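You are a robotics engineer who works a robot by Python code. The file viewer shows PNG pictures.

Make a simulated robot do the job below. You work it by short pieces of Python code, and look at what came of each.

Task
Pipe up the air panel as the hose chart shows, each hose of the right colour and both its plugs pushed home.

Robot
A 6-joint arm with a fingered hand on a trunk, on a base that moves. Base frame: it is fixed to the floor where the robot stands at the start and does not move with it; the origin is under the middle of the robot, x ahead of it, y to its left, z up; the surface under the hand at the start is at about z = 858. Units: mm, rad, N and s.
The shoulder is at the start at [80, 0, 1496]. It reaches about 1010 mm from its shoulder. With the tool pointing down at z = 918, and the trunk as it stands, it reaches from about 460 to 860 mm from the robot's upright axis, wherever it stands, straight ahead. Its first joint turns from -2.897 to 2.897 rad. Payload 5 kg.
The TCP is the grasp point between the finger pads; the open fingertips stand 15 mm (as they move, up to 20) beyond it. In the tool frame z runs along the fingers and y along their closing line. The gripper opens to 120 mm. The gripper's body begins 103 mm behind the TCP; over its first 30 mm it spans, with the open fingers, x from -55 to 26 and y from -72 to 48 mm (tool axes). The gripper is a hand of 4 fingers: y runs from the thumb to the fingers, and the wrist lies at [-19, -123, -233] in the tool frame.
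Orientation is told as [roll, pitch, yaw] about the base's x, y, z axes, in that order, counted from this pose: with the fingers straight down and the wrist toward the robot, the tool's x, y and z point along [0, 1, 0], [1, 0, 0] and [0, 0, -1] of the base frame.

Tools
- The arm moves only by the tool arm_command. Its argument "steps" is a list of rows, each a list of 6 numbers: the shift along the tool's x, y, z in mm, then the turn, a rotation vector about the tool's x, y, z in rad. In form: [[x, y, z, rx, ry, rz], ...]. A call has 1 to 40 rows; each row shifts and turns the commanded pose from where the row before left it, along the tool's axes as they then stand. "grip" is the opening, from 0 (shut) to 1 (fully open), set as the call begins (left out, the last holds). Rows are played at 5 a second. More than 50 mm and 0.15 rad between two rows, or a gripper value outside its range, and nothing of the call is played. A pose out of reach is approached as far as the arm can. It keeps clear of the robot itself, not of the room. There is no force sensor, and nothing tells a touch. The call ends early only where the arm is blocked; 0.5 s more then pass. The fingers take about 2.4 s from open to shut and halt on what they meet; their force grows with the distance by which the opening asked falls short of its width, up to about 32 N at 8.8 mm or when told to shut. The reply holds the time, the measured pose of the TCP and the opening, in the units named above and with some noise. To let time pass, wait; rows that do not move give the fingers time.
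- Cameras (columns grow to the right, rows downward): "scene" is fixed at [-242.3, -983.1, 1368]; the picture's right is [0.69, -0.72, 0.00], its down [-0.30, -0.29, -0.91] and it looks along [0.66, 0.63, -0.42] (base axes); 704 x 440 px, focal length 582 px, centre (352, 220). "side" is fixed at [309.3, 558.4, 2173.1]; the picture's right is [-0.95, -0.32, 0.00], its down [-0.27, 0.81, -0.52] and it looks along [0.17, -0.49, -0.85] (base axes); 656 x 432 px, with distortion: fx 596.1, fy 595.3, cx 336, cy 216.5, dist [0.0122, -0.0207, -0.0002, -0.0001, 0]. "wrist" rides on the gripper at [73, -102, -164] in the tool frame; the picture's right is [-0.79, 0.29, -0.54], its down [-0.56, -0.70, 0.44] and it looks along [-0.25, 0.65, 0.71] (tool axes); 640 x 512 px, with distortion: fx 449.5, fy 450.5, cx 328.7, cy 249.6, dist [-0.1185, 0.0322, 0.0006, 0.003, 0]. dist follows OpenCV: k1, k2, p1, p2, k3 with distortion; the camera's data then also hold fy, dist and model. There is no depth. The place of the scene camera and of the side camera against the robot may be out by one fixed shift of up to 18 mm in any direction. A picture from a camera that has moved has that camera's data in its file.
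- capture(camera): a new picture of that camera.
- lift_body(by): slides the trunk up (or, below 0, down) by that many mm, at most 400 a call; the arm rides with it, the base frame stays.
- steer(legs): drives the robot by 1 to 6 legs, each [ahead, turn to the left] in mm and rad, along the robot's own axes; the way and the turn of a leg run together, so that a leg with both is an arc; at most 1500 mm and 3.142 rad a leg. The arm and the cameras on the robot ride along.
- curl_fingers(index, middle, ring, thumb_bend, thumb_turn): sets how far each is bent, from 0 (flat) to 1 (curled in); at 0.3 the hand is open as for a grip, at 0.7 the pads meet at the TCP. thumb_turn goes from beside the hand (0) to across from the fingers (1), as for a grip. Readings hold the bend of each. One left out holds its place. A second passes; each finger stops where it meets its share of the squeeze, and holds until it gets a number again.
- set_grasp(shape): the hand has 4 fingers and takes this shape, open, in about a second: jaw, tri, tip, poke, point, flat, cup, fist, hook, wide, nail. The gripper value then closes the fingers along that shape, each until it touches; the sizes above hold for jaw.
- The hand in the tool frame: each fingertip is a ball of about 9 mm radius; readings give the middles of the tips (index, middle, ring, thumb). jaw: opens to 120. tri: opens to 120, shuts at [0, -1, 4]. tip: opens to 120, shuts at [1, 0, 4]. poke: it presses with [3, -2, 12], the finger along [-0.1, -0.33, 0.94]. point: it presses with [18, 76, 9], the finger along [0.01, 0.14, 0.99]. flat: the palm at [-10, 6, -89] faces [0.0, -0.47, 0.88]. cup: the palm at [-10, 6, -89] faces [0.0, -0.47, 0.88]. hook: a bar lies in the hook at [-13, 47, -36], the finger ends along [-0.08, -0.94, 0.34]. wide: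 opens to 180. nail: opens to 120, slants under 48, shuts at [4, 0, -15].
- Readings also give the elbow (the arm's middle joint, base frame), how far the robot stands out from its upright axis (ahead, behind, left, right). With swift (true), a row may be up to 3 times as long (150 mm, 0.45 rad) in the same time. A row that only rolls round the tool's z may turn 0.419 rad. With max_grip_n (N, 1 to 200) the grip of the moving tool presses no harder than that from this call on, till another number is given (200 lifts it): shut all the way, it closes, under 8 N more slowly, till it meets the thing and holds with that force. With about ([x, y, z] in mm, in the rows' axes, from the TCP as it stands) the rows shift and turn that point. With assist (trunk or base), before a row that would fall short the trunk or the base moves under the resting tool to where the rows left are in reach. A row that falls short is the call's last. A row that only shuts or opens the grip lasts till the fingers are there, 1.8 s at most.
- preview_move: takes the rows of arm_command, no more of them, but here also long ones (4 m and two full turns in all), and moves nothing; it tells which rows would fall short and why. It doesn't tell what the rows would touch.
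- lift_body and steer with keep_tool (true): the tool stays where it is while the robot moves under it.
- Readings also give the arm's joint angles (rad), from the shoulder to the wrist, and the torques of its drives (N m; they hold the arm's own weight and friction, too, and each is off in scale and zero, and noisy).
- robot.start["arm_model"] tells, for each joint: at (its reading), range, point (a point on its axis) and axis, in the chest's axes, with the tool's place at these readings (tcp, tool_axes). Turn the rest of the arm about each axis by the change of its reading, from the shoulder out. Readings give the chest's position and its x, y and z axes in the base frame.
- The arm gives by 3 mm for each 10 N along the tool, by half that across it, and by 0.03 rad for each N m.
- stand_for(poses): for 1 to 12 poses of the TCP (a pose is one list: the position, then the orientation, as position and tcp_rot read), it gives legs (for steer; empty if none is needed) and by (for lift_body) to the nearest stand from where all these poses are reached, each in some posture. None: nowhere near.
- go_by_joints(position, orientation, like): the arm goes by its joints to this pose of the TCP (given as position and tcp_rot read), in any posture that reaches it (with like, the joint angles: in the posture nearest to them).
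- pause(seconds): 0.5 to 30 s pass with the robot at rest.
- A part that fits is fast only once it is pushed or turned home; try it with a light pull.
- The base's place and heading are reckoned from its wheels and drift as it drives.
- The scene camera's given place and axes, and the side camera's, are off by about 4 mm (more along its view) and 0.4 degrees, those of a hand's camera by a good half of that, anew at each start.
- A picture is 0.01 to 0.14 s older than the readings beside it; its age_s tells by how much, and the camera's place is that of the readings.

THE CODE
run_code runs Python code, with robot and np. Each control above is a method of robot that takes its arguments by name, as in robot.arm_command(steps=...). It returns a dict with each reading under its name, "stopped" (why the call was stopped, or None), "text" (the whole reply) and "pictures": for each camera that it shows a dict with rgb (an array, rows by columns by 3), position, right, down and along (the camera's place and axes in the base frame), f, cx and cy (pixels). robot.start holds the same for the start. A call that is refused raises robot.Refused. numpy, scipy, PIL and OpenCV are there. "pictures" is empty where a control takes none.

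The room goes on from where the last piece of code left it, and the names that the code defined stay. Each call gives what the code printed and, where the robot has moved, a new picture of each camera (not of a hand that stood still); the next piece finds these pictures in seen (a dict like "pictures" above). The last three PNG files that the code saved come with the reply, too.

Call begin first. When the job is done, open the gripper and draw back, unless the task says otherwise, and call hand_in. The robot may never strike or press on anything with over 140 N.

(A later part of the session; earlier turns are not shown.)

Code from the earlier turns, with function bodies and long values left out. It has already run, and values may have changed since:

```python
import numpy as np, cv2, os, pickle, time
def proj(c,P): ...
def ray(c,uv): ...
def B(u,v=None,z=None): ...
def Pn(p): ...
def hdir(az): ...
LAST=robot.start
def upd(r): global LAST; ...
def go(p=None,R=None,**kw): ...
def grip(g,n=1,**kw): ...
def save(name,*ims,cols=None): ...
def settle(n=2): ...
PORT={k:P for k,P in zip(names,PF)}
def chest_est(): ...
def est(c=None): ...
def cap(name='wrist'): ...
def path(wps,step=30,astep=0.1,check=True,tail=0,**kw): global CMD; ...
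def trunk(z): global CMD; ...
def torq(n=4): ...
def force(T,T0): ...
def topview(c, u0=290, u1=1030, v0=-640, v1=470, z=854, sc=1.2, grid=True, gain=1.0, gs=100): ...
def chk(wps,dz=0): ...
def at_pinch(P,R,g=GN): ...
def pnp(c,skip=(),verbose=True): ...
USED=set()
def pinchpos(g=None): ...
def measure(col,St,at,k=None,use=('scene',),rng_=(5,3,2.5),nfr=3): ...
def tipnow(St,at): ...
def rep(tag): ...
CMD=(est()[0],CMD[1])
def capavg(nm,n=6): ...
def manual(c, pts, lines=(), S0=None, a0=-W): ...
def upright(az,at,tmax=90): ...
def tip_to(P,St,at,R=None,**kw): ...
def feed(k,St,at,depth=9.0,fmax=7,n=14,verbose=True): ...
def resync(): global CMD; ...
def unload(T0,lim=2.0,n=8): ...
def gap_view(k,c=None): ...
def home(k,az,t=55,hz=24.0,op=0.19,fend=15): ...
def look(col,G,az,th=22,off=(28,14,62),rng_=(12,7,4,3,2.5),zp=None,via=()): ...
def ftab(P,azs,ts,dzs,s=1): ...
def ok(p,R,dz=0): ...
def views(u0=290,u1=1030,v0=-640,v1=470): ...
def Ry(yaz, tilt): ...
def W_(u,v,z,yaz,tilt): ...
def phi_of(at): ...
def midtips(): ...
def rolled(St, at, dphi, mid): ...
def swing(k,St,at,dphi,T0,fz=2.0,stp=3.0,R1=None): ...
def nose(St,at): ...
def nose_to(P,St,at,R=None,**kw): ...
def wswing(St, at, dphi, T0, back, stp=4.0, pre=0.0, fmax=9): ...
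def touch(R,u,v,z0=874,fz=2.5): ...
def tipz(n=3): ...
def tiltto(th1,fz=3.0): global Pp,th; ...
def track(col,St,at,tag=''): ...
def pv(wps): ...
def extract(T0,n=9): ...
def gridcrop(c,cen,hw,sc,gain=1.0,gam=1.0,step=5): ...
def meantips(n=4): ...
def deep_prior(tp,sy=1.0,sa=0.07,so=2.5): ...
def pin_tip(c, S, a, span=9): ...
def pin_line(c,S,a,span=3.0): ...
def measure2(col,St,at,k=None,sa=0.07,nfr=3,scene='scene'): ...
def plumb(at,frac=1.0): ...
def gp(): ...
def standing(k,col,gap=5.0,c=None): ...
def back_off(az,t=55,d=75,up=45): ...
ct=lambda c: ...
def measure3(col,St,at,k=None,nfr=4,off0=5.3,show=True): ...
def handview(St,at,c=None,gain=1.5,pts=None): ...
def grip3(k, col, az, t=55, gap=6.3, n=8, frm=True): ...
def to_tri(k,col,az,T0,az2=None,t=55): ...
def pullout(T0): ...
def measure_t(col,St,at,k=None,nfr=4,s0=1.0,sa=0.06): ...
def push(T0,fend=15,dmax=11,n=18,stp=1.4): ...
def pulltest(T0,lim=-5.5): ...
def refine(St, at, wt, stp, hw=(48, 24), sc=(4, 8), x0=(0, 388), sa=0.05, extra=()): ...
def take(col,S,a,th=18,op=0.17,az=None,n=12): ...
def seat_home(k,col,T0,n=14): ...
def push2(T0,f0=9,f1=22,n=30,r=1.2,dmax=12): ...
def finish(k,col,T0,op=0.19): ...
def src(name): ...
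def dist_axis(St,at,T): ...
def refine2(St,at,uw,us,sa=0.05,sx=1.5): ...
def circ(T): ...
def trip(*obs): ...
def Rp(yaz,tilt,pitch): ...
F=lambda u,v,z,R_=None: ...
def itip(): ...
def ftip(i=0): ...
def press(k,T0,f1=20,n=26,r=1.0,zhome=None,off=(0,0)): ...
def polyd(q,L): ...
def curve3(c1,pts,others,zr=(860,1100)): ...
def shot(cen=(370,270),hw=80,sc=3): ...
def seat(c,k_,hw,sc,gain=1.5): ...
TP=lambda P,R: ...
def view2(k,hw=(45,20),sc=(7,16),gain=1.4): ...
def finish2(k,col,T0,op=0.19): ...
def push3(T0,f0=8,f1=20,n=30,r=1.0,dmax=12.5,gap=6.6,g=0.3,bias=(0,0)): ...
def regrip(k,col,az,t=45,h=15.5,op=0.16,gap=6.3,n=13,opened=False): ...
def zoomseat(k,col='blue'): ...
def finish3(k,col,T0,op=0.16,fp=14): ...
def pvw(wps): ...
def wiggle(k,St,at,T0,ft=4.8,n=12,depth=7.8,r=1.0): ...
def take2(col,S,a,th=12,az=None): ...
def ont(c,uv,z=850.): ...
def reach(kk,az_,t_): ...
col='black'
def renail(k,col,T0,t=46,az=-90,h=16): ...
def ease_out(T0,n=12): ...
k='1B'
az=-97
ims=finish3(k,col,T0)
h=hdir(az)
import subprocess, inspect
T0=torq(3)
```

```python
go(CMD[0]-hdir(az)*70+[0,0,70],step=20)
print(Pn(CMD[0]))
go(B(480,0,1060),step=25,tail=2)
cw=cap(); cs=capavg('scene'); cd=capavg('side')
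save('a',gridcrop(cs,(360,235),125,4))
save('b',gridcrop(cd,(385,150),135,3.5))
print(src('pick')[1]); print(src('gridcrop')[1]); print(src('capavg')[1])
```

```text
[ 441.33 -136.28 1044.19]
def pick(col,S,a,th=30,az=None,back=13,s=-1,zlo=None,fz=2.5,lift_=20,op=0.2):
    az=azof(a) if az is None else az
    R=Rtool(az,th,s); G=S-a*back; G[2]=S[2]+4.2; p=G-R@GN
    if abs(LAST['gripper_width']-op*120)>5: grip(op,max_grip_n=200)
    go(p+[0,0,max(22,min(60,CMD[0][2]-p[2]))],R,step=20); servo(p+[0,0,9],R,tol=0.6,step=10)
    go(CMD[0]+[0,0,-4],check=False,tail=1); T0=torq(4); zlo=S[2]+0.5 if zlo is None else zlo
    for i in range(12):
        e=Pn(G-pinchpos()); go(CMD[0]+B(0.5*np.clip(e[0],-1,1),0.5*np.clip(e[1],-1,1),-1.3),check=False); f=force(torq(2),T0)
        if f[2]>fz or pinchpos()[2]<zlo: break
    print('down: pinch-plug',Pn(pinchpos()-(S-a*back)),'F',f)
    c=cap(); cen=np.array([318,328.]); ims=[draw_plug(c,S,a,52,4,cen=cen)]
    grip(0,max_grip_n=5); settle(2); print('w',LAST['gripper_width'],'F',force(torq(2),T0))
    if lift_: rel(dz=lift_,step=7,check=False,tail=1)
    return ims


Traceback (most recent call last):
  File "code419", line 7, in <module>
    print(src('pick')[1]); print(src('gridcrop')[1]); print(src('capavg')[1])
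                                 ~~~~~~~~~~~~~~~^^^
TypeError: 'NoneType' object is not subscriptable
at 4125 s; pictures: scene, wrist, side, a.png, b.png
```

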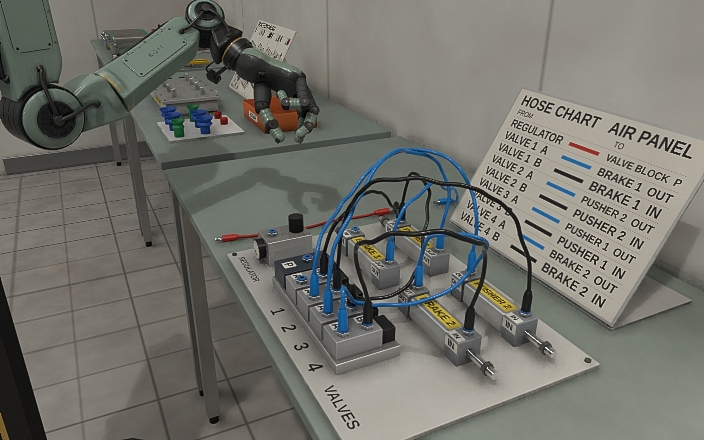

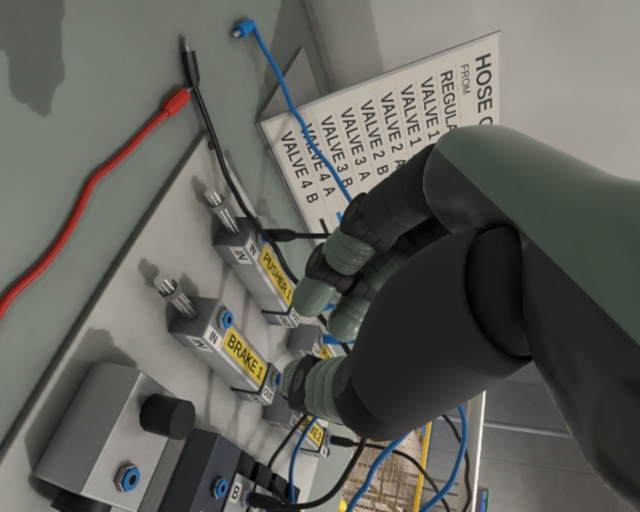

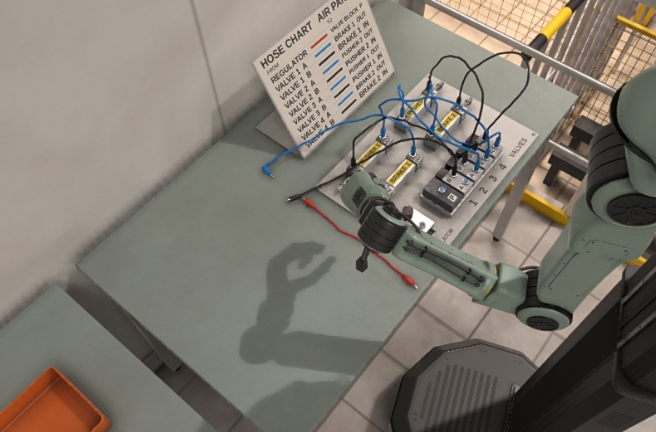

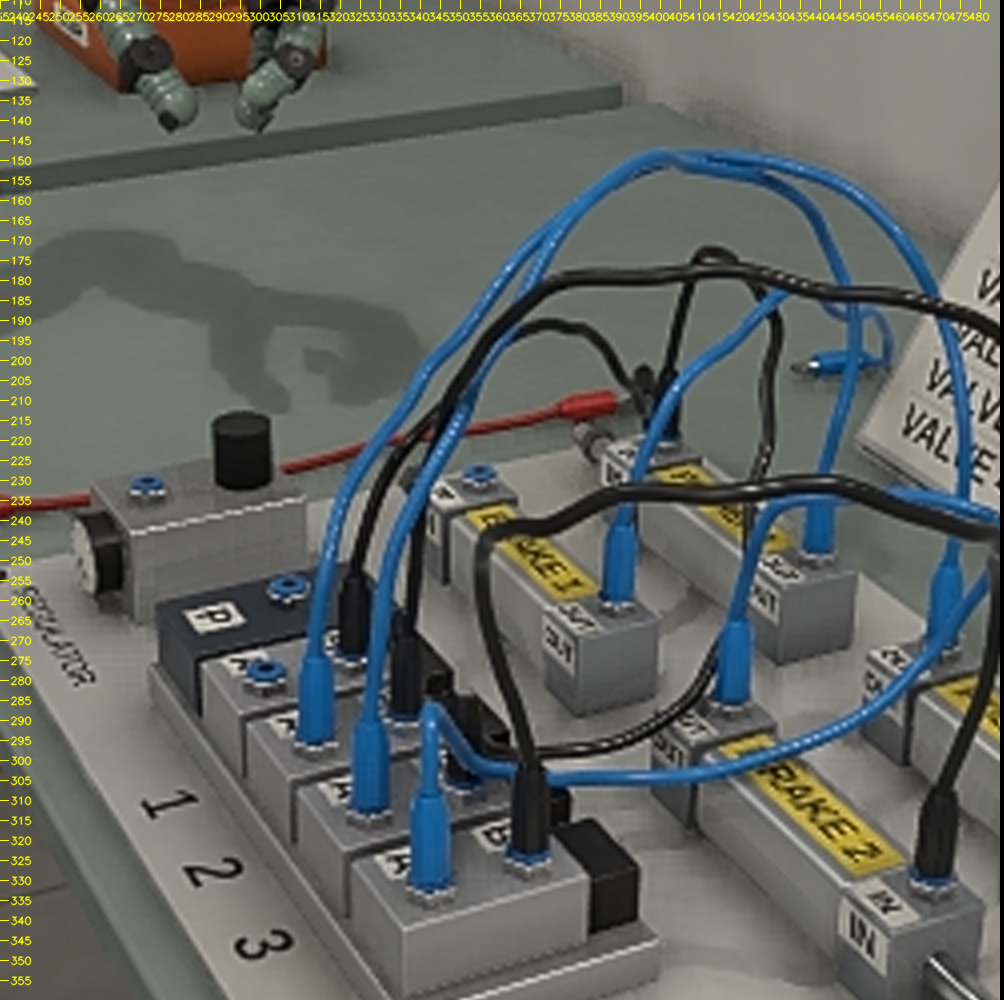

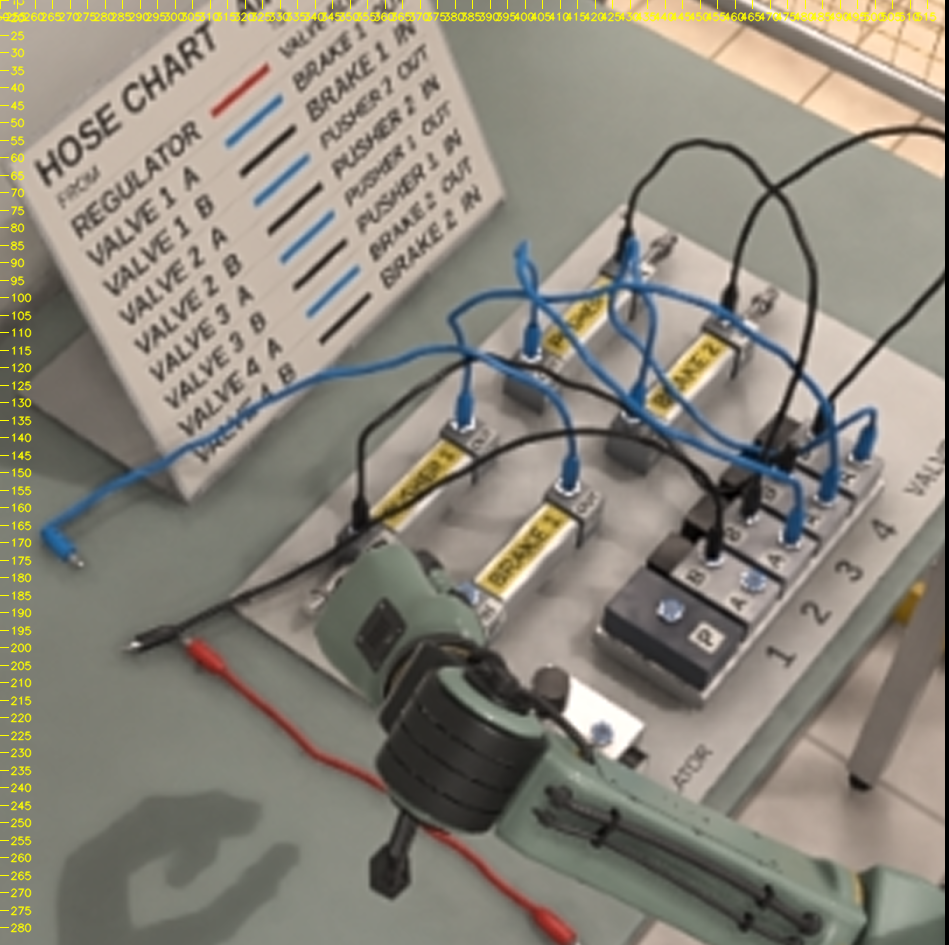

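```python
cwp=pnp(cw)
for uv in [(184,38),(188,52),(195,85),(190,92),(168,110),(235,35),(248,24)]:
    o,d=ray(cwp,np.array(uv,float)); print(uv,Pn(o+d*(856.5-o[2])/d[2]).round(0))
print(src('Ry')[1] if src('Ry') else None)
upd(robot.set_grasp(shape='nail')); grip(0.18,max_grip_n=200)
wps=[W_(560,70,1060,-10,15),W_(660,70,1020,-25,-10)]
print(chk(wps),pvw(wps)); path(wps,tail=1); trunk(1385); print(chest_est())
c=cap(); save('a',topview(c,620,900,-120,160,z=856.5,sc=3,gs=50))
```

```text
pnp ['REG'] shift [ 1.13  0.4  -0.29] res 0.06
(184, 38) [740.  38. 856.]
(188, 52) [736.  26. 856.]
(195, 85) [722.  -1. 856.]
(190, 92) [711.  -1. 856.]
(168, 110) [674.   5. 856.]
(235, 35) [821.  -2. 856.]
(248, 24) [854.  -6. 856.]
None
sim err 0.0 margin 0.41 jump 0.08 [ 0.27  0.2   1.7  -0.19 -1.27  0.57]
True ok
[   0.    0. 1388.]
at 4135 s; pictures: scene, wrist, side, a.png
```

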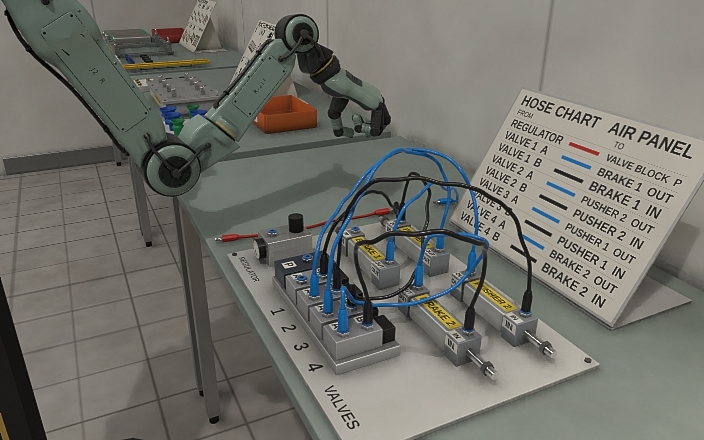

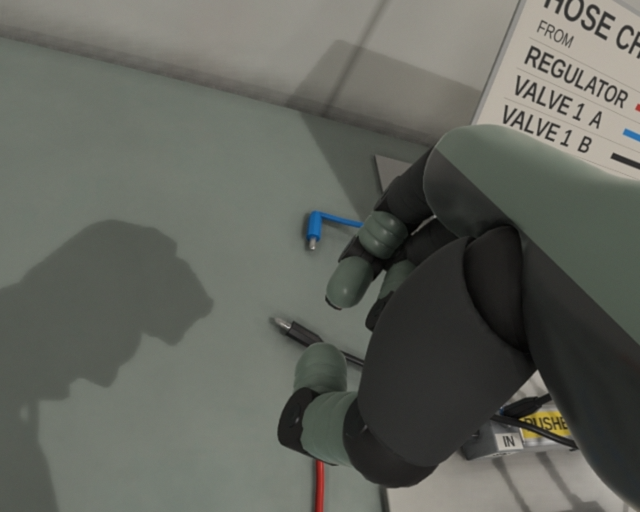

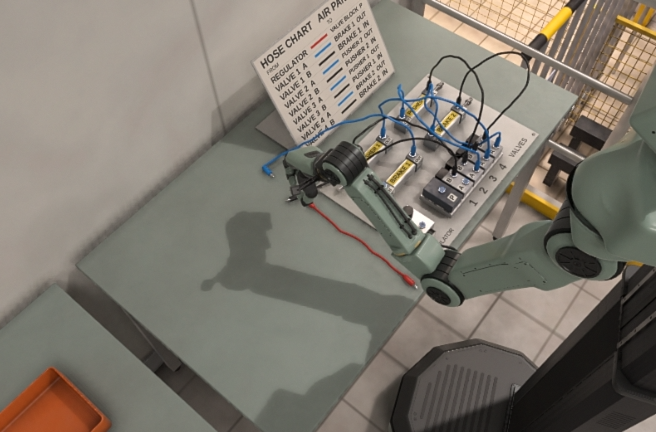

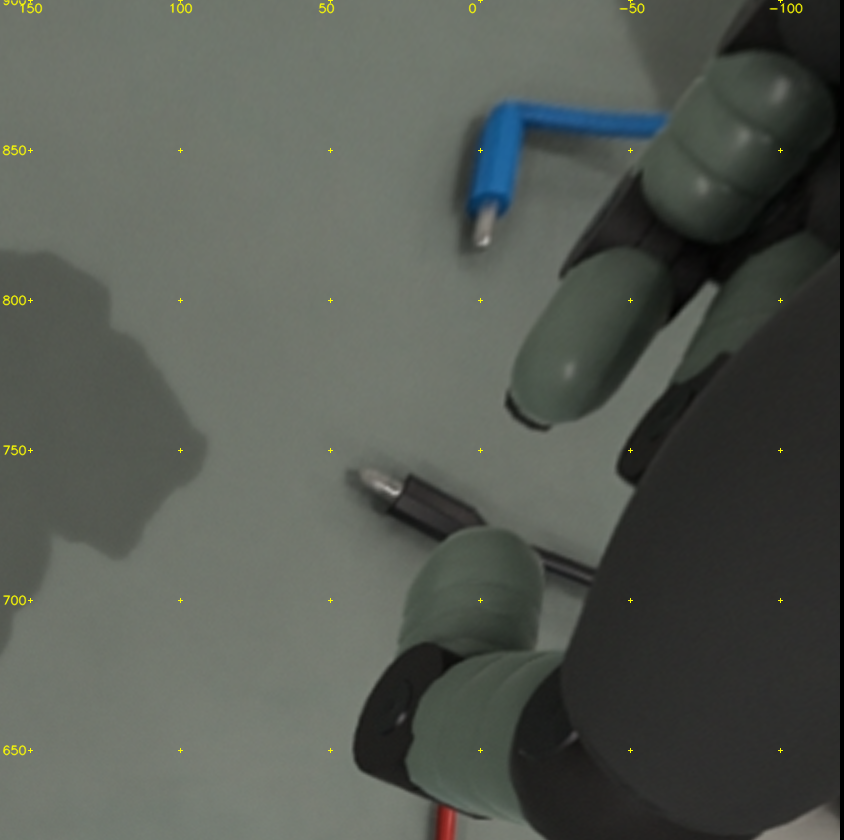

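```python
col='black'; S,a,im,c=look(col,B(729.5,15,856.5),65,th=16); save('a',im,topview(c,670,790,-50,70,z=856.5,sc=4,gs=50))
```

```text
sim err 0.0 margin 0.37 jump 0.09 [ 0.42  0.34  1.48 -0.01 -1.12  0.46]
plug [735.88  28.05 856.37] 61.3 72 73 0.27
at 4136 s; pictures: scene, wrist, side, a.png
```

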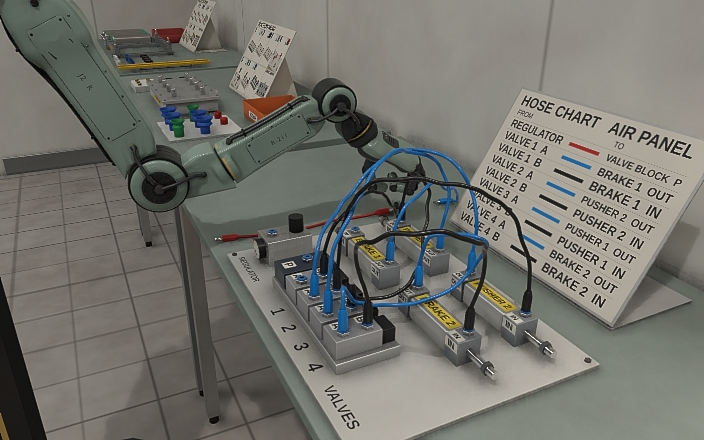

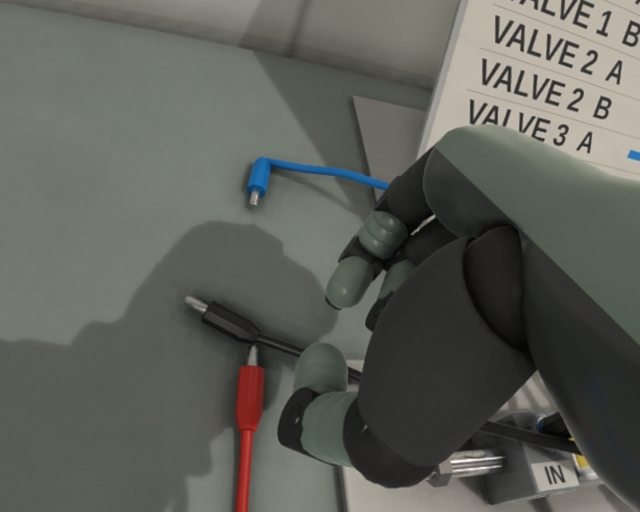

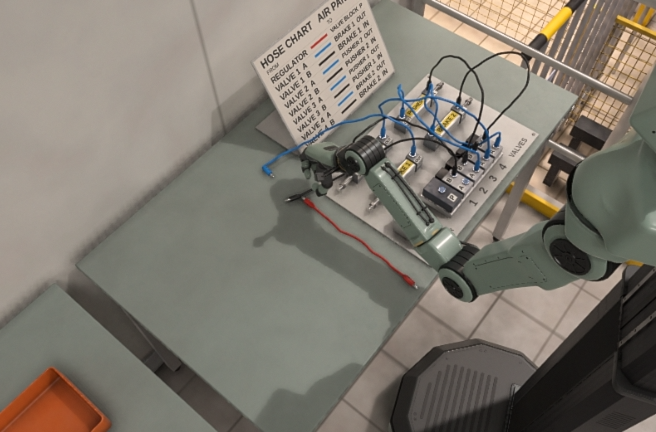

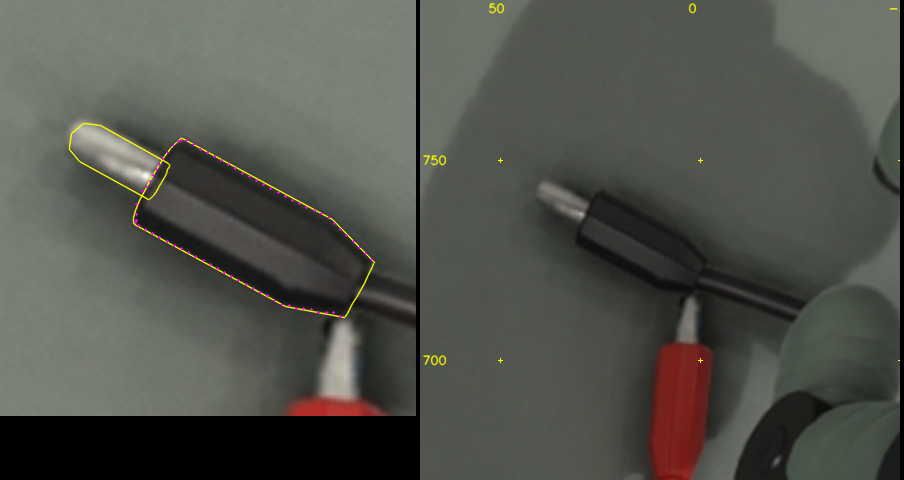

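```python
St,at,ims=take2(col,S,a,th=16); save('a',*ims)
```

```text
down: pinch-plug [0.83 0.81 4.08] F [0.3  1.14 5.51]
w 9.6 F [-1.12  0.67  5.2 ]
 t4151.9 n54 rms0.47 S [14.94 -2.87 -0.58] phi 23.3 yaw -3.1 grip 15.7 off [-3.58 -0.38  8.25] w 5.7
at 4152 s; pictures: scene, wrist, side, a.png
```

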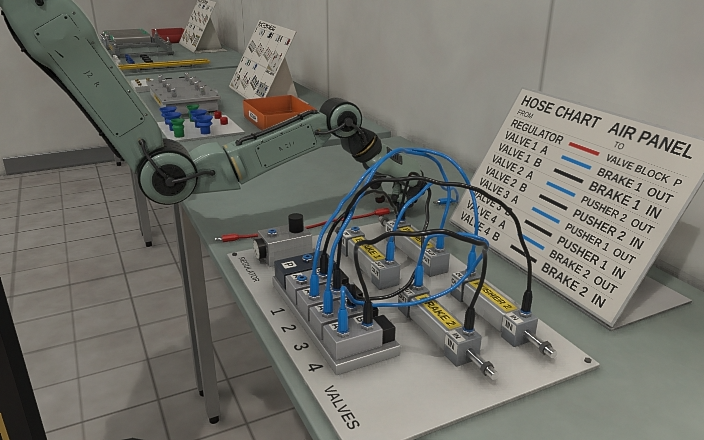

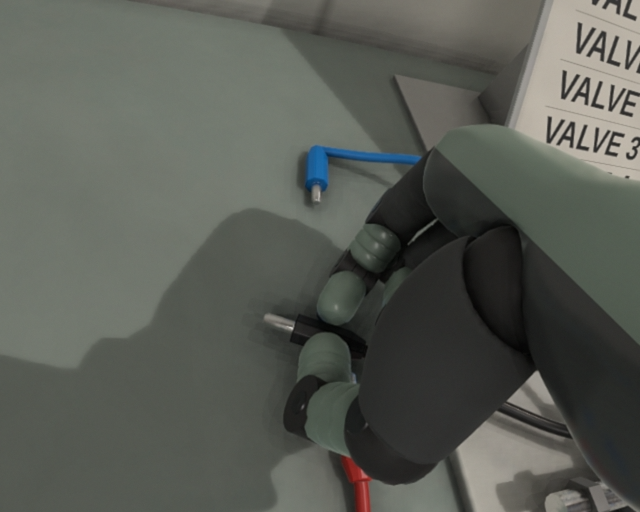

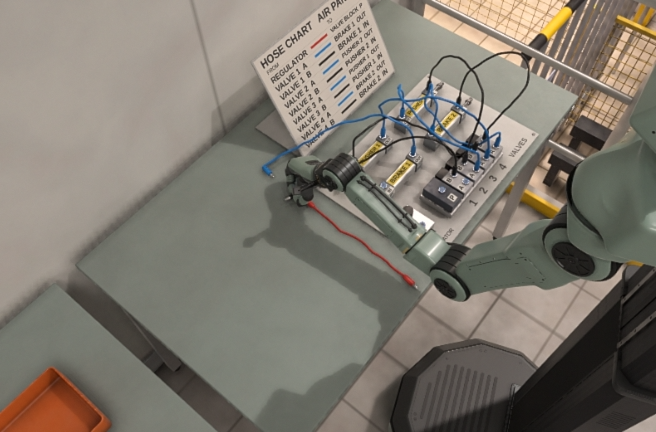

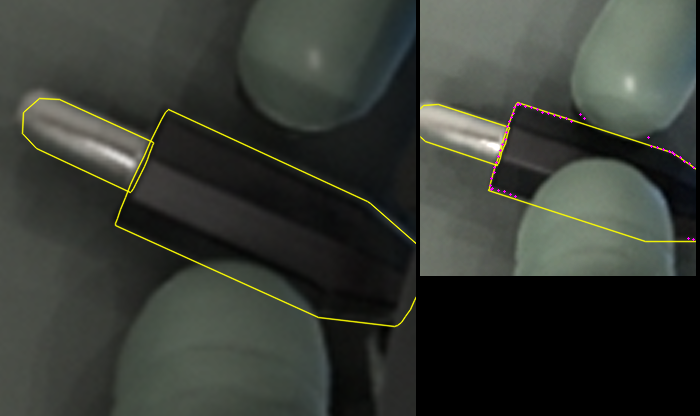

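```python
ims=[]
wps=[W_(715,20,935,-25,-15),W_(660,35,1000,-8,-5)]
assert chk(wps)
for w in wps:
    path([w],step=20,tail=1); St,at,im=track(col,St,at); ims.append(im)
trunk(1500)
wps=[W_(590,50,1000,5,15),W_(545,20,1005,5,45)]
assert chk(wps)
for w in wps:
    path([w],step=20,tail=1); St,at,im=track(col,St,at); ims.append(im)
save('a',*ims)
```

```text
sim err 0.0 margin 0.37 jump 0.09 [ 0.39  0.36  1.93  0.01 -1.64  0.13]
 t4153.1 n50 rms0.46 S [15.92 -2.6  -3.4 ] phi 16.8 yaw -1.0 grip 14.2 off [-2.28 -0.4   7.51] w 4.4
 t4154.8 n51 rms0.33 S [15.78 -1.71 -2.73] phi 16.1 yaw -1.2 grip 14.7 off [-2.41 -0.49  8.3 ] w 3.7
sim err 0.0 margin 0.58 jump 0.09 [ 0.01 -0.03  1.96 -0.79 -1.36 -0.09]
 t4159.9 n51 rms0.39 S [15.84 -1.65 -2.83] phi 16.0 yaw -1.0 grip 14.7 off [-2.37 -0.47  8.22] w 3.7
 t4162.3 n51 rms0.50 S [15.79 -1.82 -3.28] phi 14.0 yaw -1.7 grip 14.3 off [-2.1 -0.5  8.4] w 3.7
at 4162 s; pictures: scene, wrist, side, a.png
```

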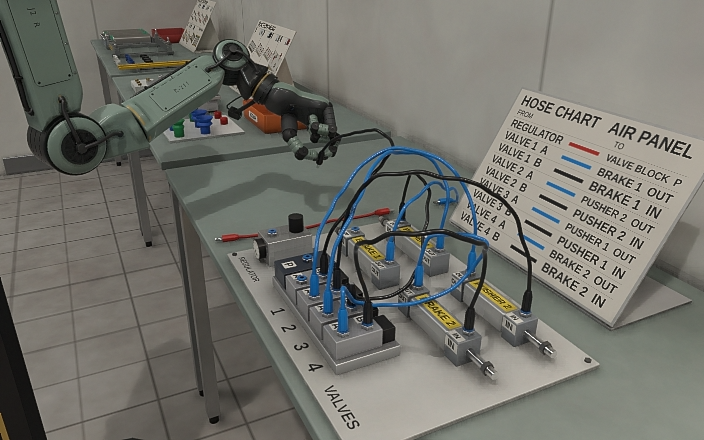

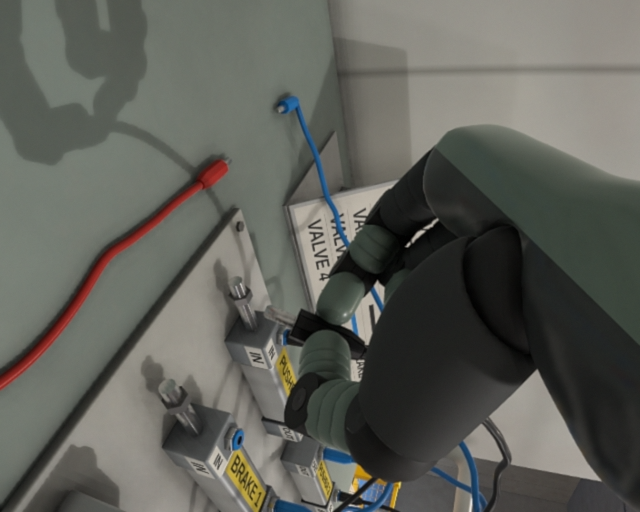

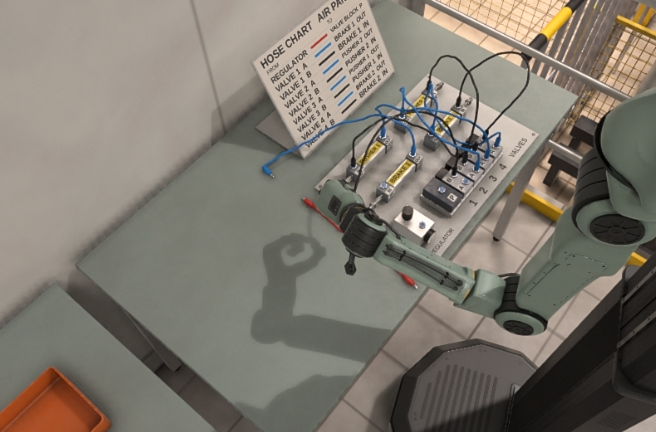

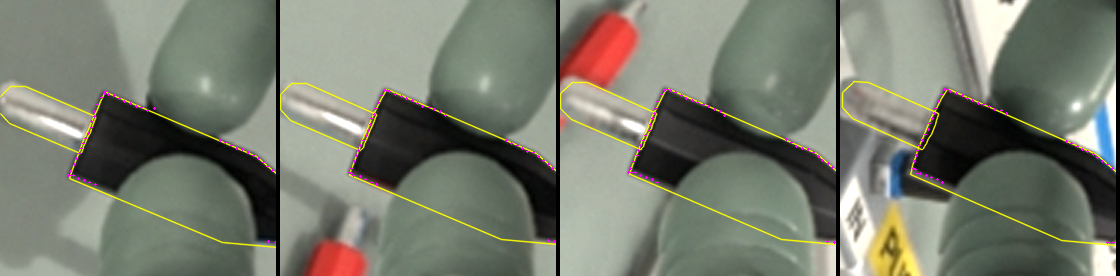

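```python
ims=[]
k='B1IN'; az=-90
wps=[W_(548,-40,1000,3,70)]
assert chk(wps); path(wps,step=15,tail=1); St,at,im=track(col,St,at); ims.append(im)
R=upright(az,at,84); wps=[(TP(PORT[k]+[0,0,45],R),R)]
assert chk(wps); path(wps,step=12,tail=2); St,at,im=track(col,St,at); ims.append(im)
save('a',*ims); print(Pn(tipnow(St,at)-PORT[k]))
```

```text
sim err 0.0 margin 0.64 jump 0.09 [ 0.01 -0.04  1.75 -1.23 -1.24 -0.03]
 t4163.7 n51 rms0.38 S [15.83 -1.72 -3.02] phi 14.7 yaw -1.4 grip 14.5 off [-2.22 -0.46  8.43] w 3.7
Traceback (most recent call last):
  File "code424", line 6, in <module>
    assert chk(wps); path(wps,step=12,tail=2); St,at,im=track(col,St,at); ims.append(im)
           ~~~^^^^^
ValueError: setting an array element with a sequence. The requested array has an inhomogeneous shape after 2 dimensions. The detected shape was (2, 3) + inhomogeneous part.
at 4164 s; pictures: scene, wrist, side
```

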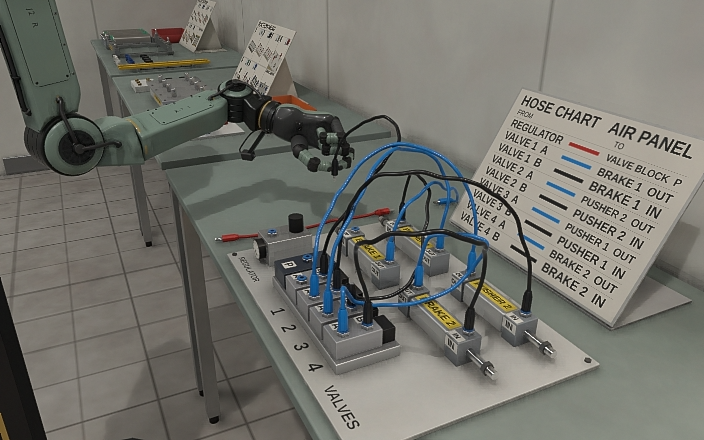

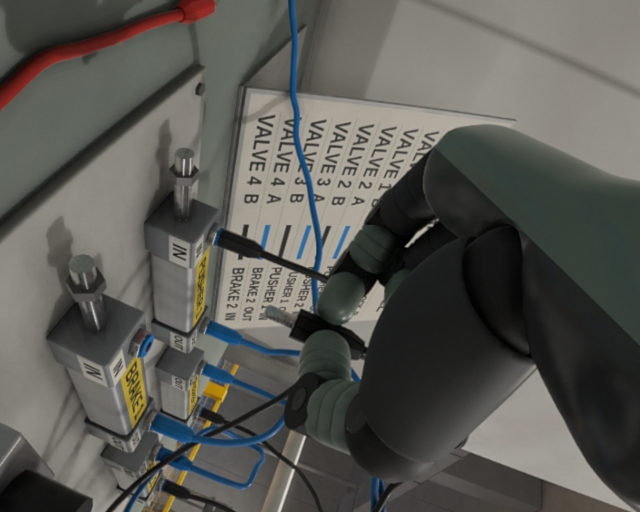

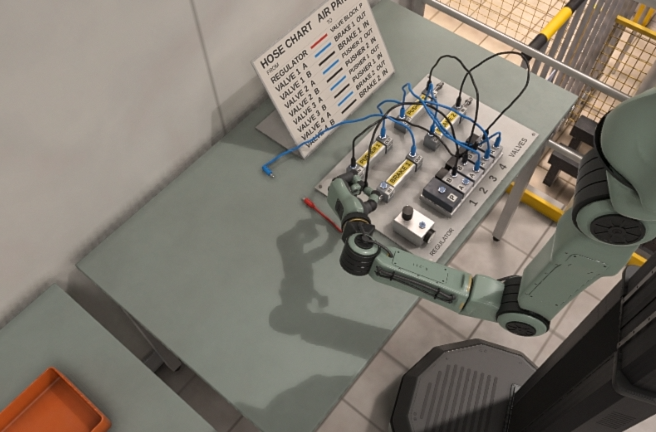

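```python
R=upright(az,at,84); wps=[TP(PORT[k]+[0,0,45],R)]
assert chk(wps); path(wps,step=12,tail=2); St,at,im=track(col,St,at)
R=upright(az,at,84); tip_to(PORT[k]+[0,0,14],St,at,R,step=8,tail=3)
cw=cap(); cs=capavg('scene'); p=est()[0]
print(Pn(tipnow(St,at)-PORT[k]), 'cam z',cw['position'][2])
ps=proj(cs,tipnow(St,at))[0]; print(ps)
save('a',gridcrop(cw,(295,322),50,8),gridcrop(cs,tuple(np.round(ps-[0,6]).astype(int)),22,18))
```

```text
sim err 0.0 margin 0.82 jump 0.07 [ 0.2  -0.06  1.64 -1.35 -1.06  0.05]
 t4165.7 n52 rms0.43 S [15.87 -1.69 -2.7 ] phi 16.2 yaw -1.4 grip 14.8 off [-2.42 -0.43  8.28] w 3.7
[-0.05 -0.43 13.72] cam z 921.170465897813
[355.12 221.55]
at 4167 s; pictures: scene, wrist, side, a.png
```

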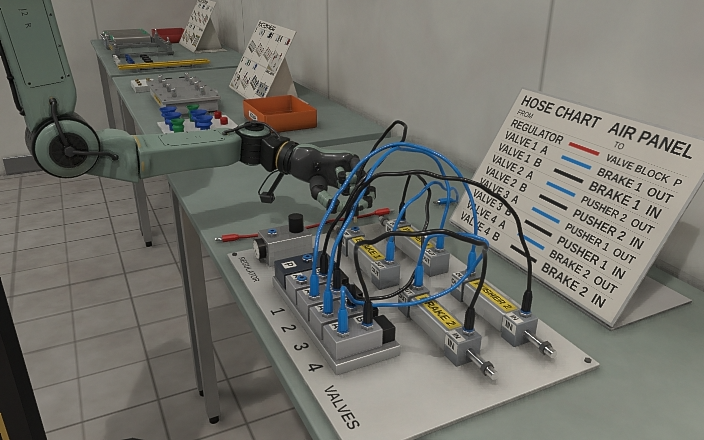

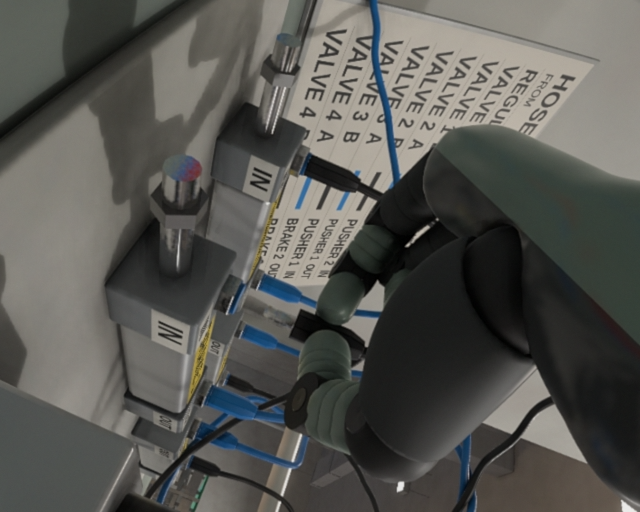

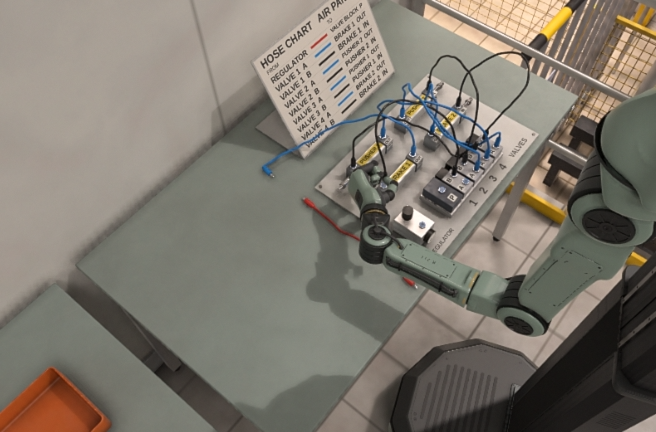

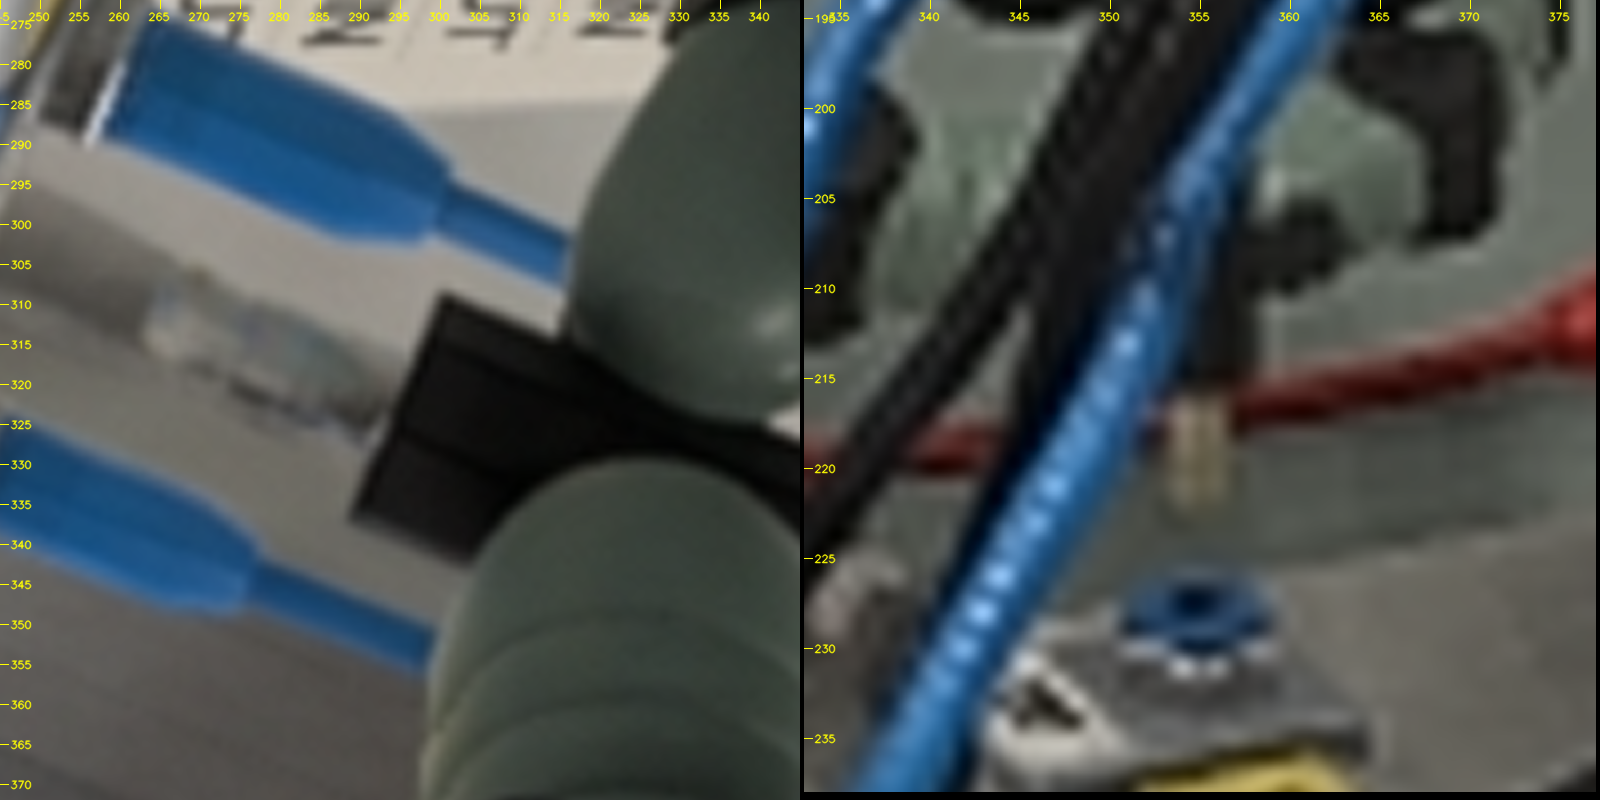

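```python
cwp=pnp(cw)
St,at,S,a=manual(cwp,[(cwp,15.2,(263,310)),(cs,15.2,(354.8,222.6)),(cwp,0,(294.7,322.6)),(cs,0,(355,215.6))],[(cwp,(320,333.2))],S0=p)
print(Pn(a),Pn(tipnow(St,at)-PORT[k]))
tip_to(PORT[k]+[0,0,4],St,at,plumb(at,.7),step=5,astep=0.04,tail=2,check=False)
r=view2(k); save('a',*r) if isinstance(r,(list,tuple)) else save('a',r)
```

```text
pnp: none
res [-0.3 -0.2  0.  -0.3  0.   0.3  0.3 -0.7  0.1]
manual S [15.96 -1.7  -2.46] phi 14.1 yaw -3.8 grip 14.6 off [-2.27  0.17  9.11] w 3.7
[-0.04  0.03 -1.  ] [-0.64 -0.12 13.59]
tip-port [-0.75 -0.92  4.68] axis [-0.02  0.01 -1.  ]
at 4168 s; pictures: scene, wrist, side, a.png
```

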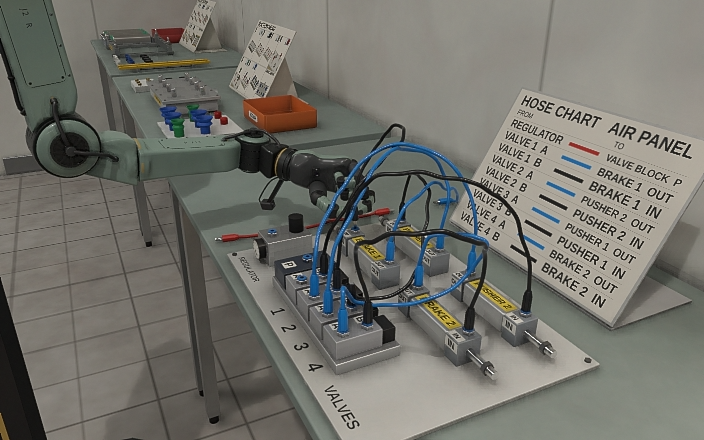

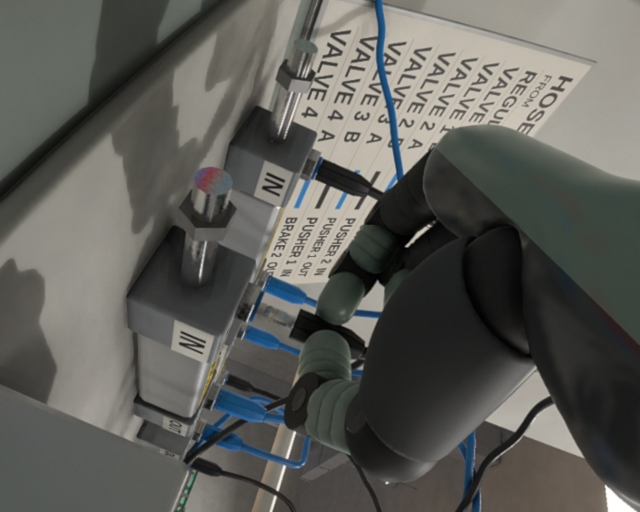

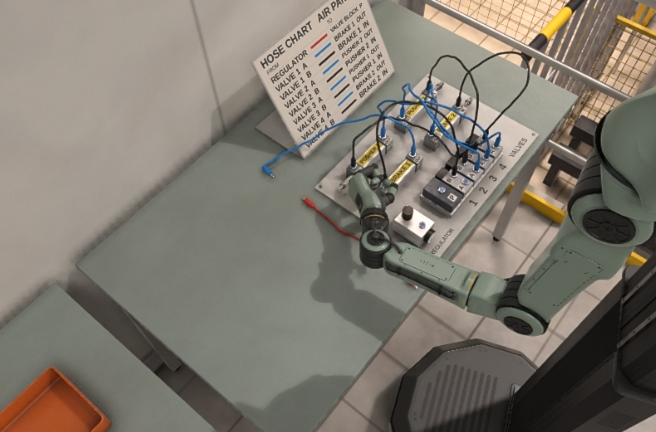

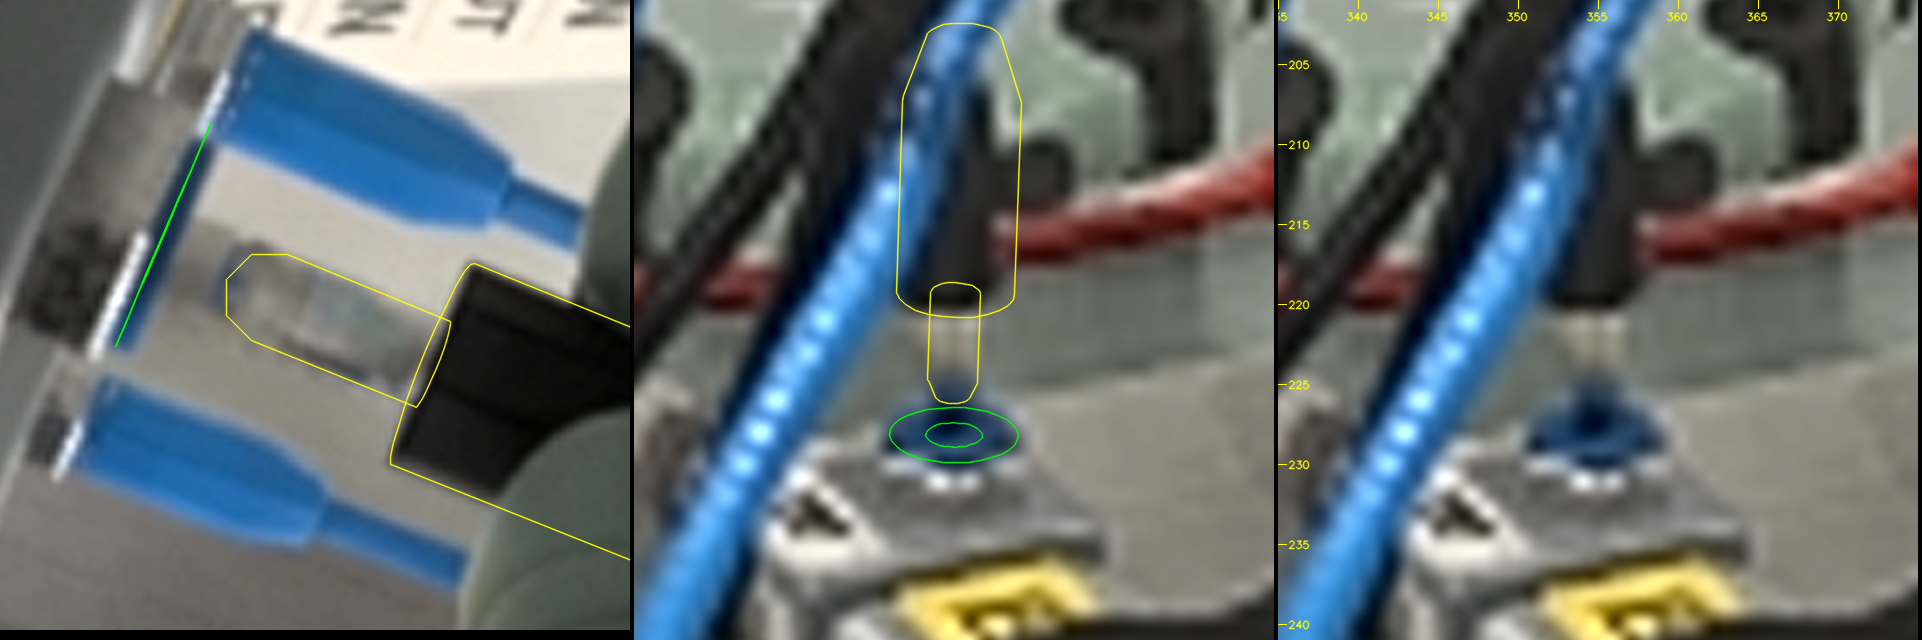

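```python
z,f,T0=feed(k,St,at,depth=7.8,fmax=5.5)
if z>-6.8: wiggle(k,St,at,T0)
r=view2(k); save('a',*r) if isinstance(r,(list,tuple)) else save('a',r)
```

```text
feed z:F 2.2:0.7 1.7:-0.3 -0.0:0.7 -1.2:2.3 -2.7:3.3 -3.3:4.7 last F [ 0.15 -0.38  4.66] xy [-0.15 -0.49]
wiggle -5.2:3.6 -5.3:4.9 -5.9:2.9 -6.4:2.8 -7.3:5.1 -7.3:6.2 -7.0:4.1 -6.6:3.3 -6.9:3.3 -7.6:5.7 -8.1:4.7 [-0.9 -0.7] 3.8
tip-port [-0.42 -0.95 -8.32] axis [-0.02  0.01 -1.  ]
at 4190 s; pictures: scene, wrist, side, a.png
```

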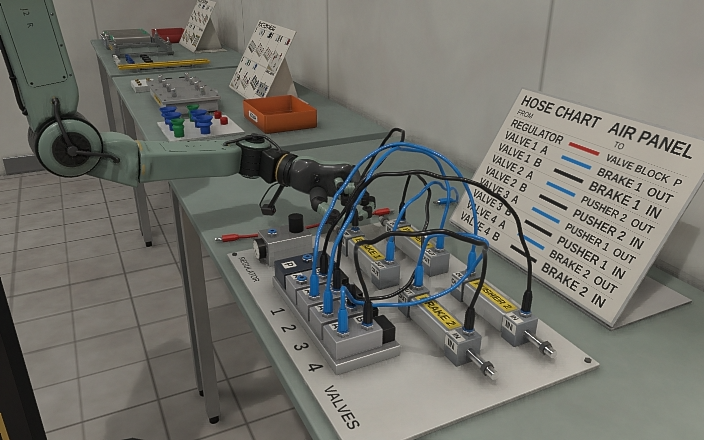

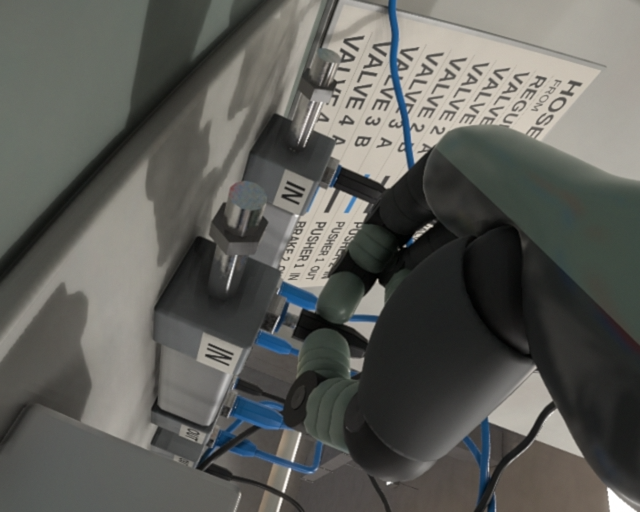

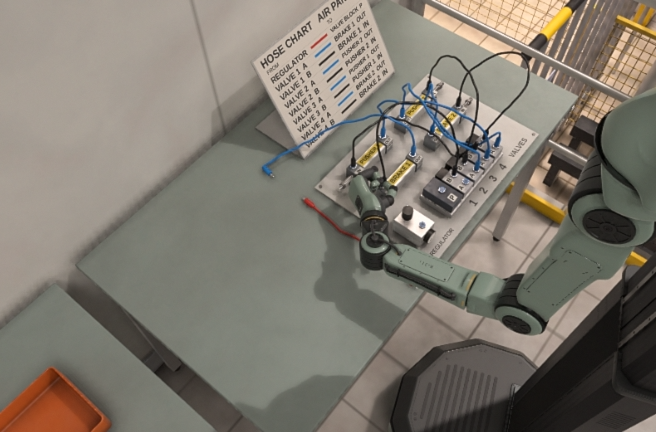

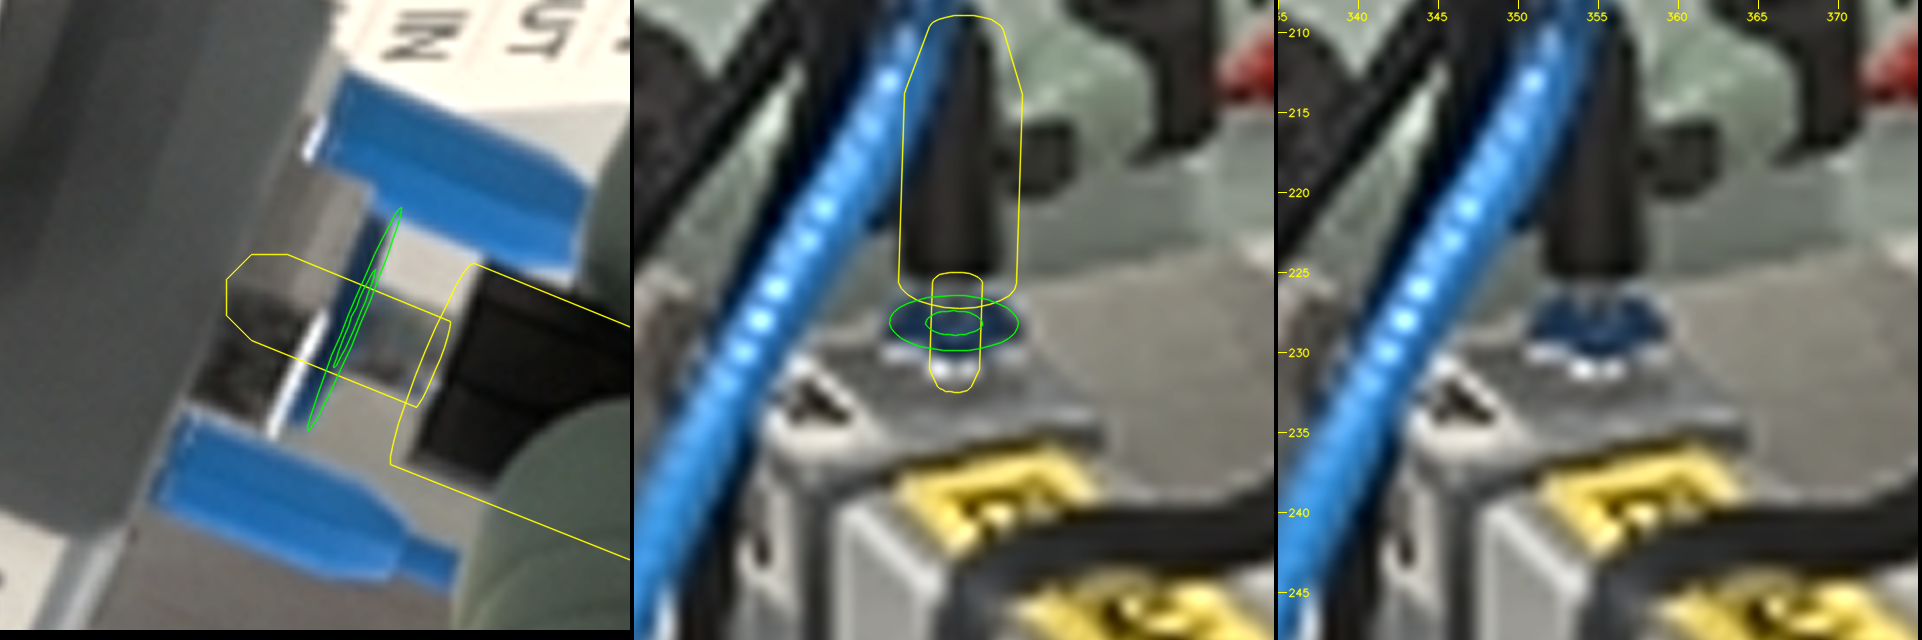

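```python
wiggle(k,St,at,T0,ft=5.5,n=7,depth=9.6)
unload(T0); grip(0.16,max_grip_n=200); settle(1); resync()
S,a,im=standing(k,col,7.5); 
go(CMD[0]-hdir(az)*22,step=6,check=False,tail=1)
save('a',im,gap_view(k))
```

```text
wiggle -7.9:6.8 -8.1:4.1 -7.8:5.7 -8.2:5.2 -8.3:5.7 -8.5:6.3 -8.7:4.2 [-0.5 -0.6] 3.5
standing B1IN gap 7.0 lean [-0.04  0.  ] n 79 rms 0.52
at 4206 s; pictures: scene, wrist, side, a.png
```

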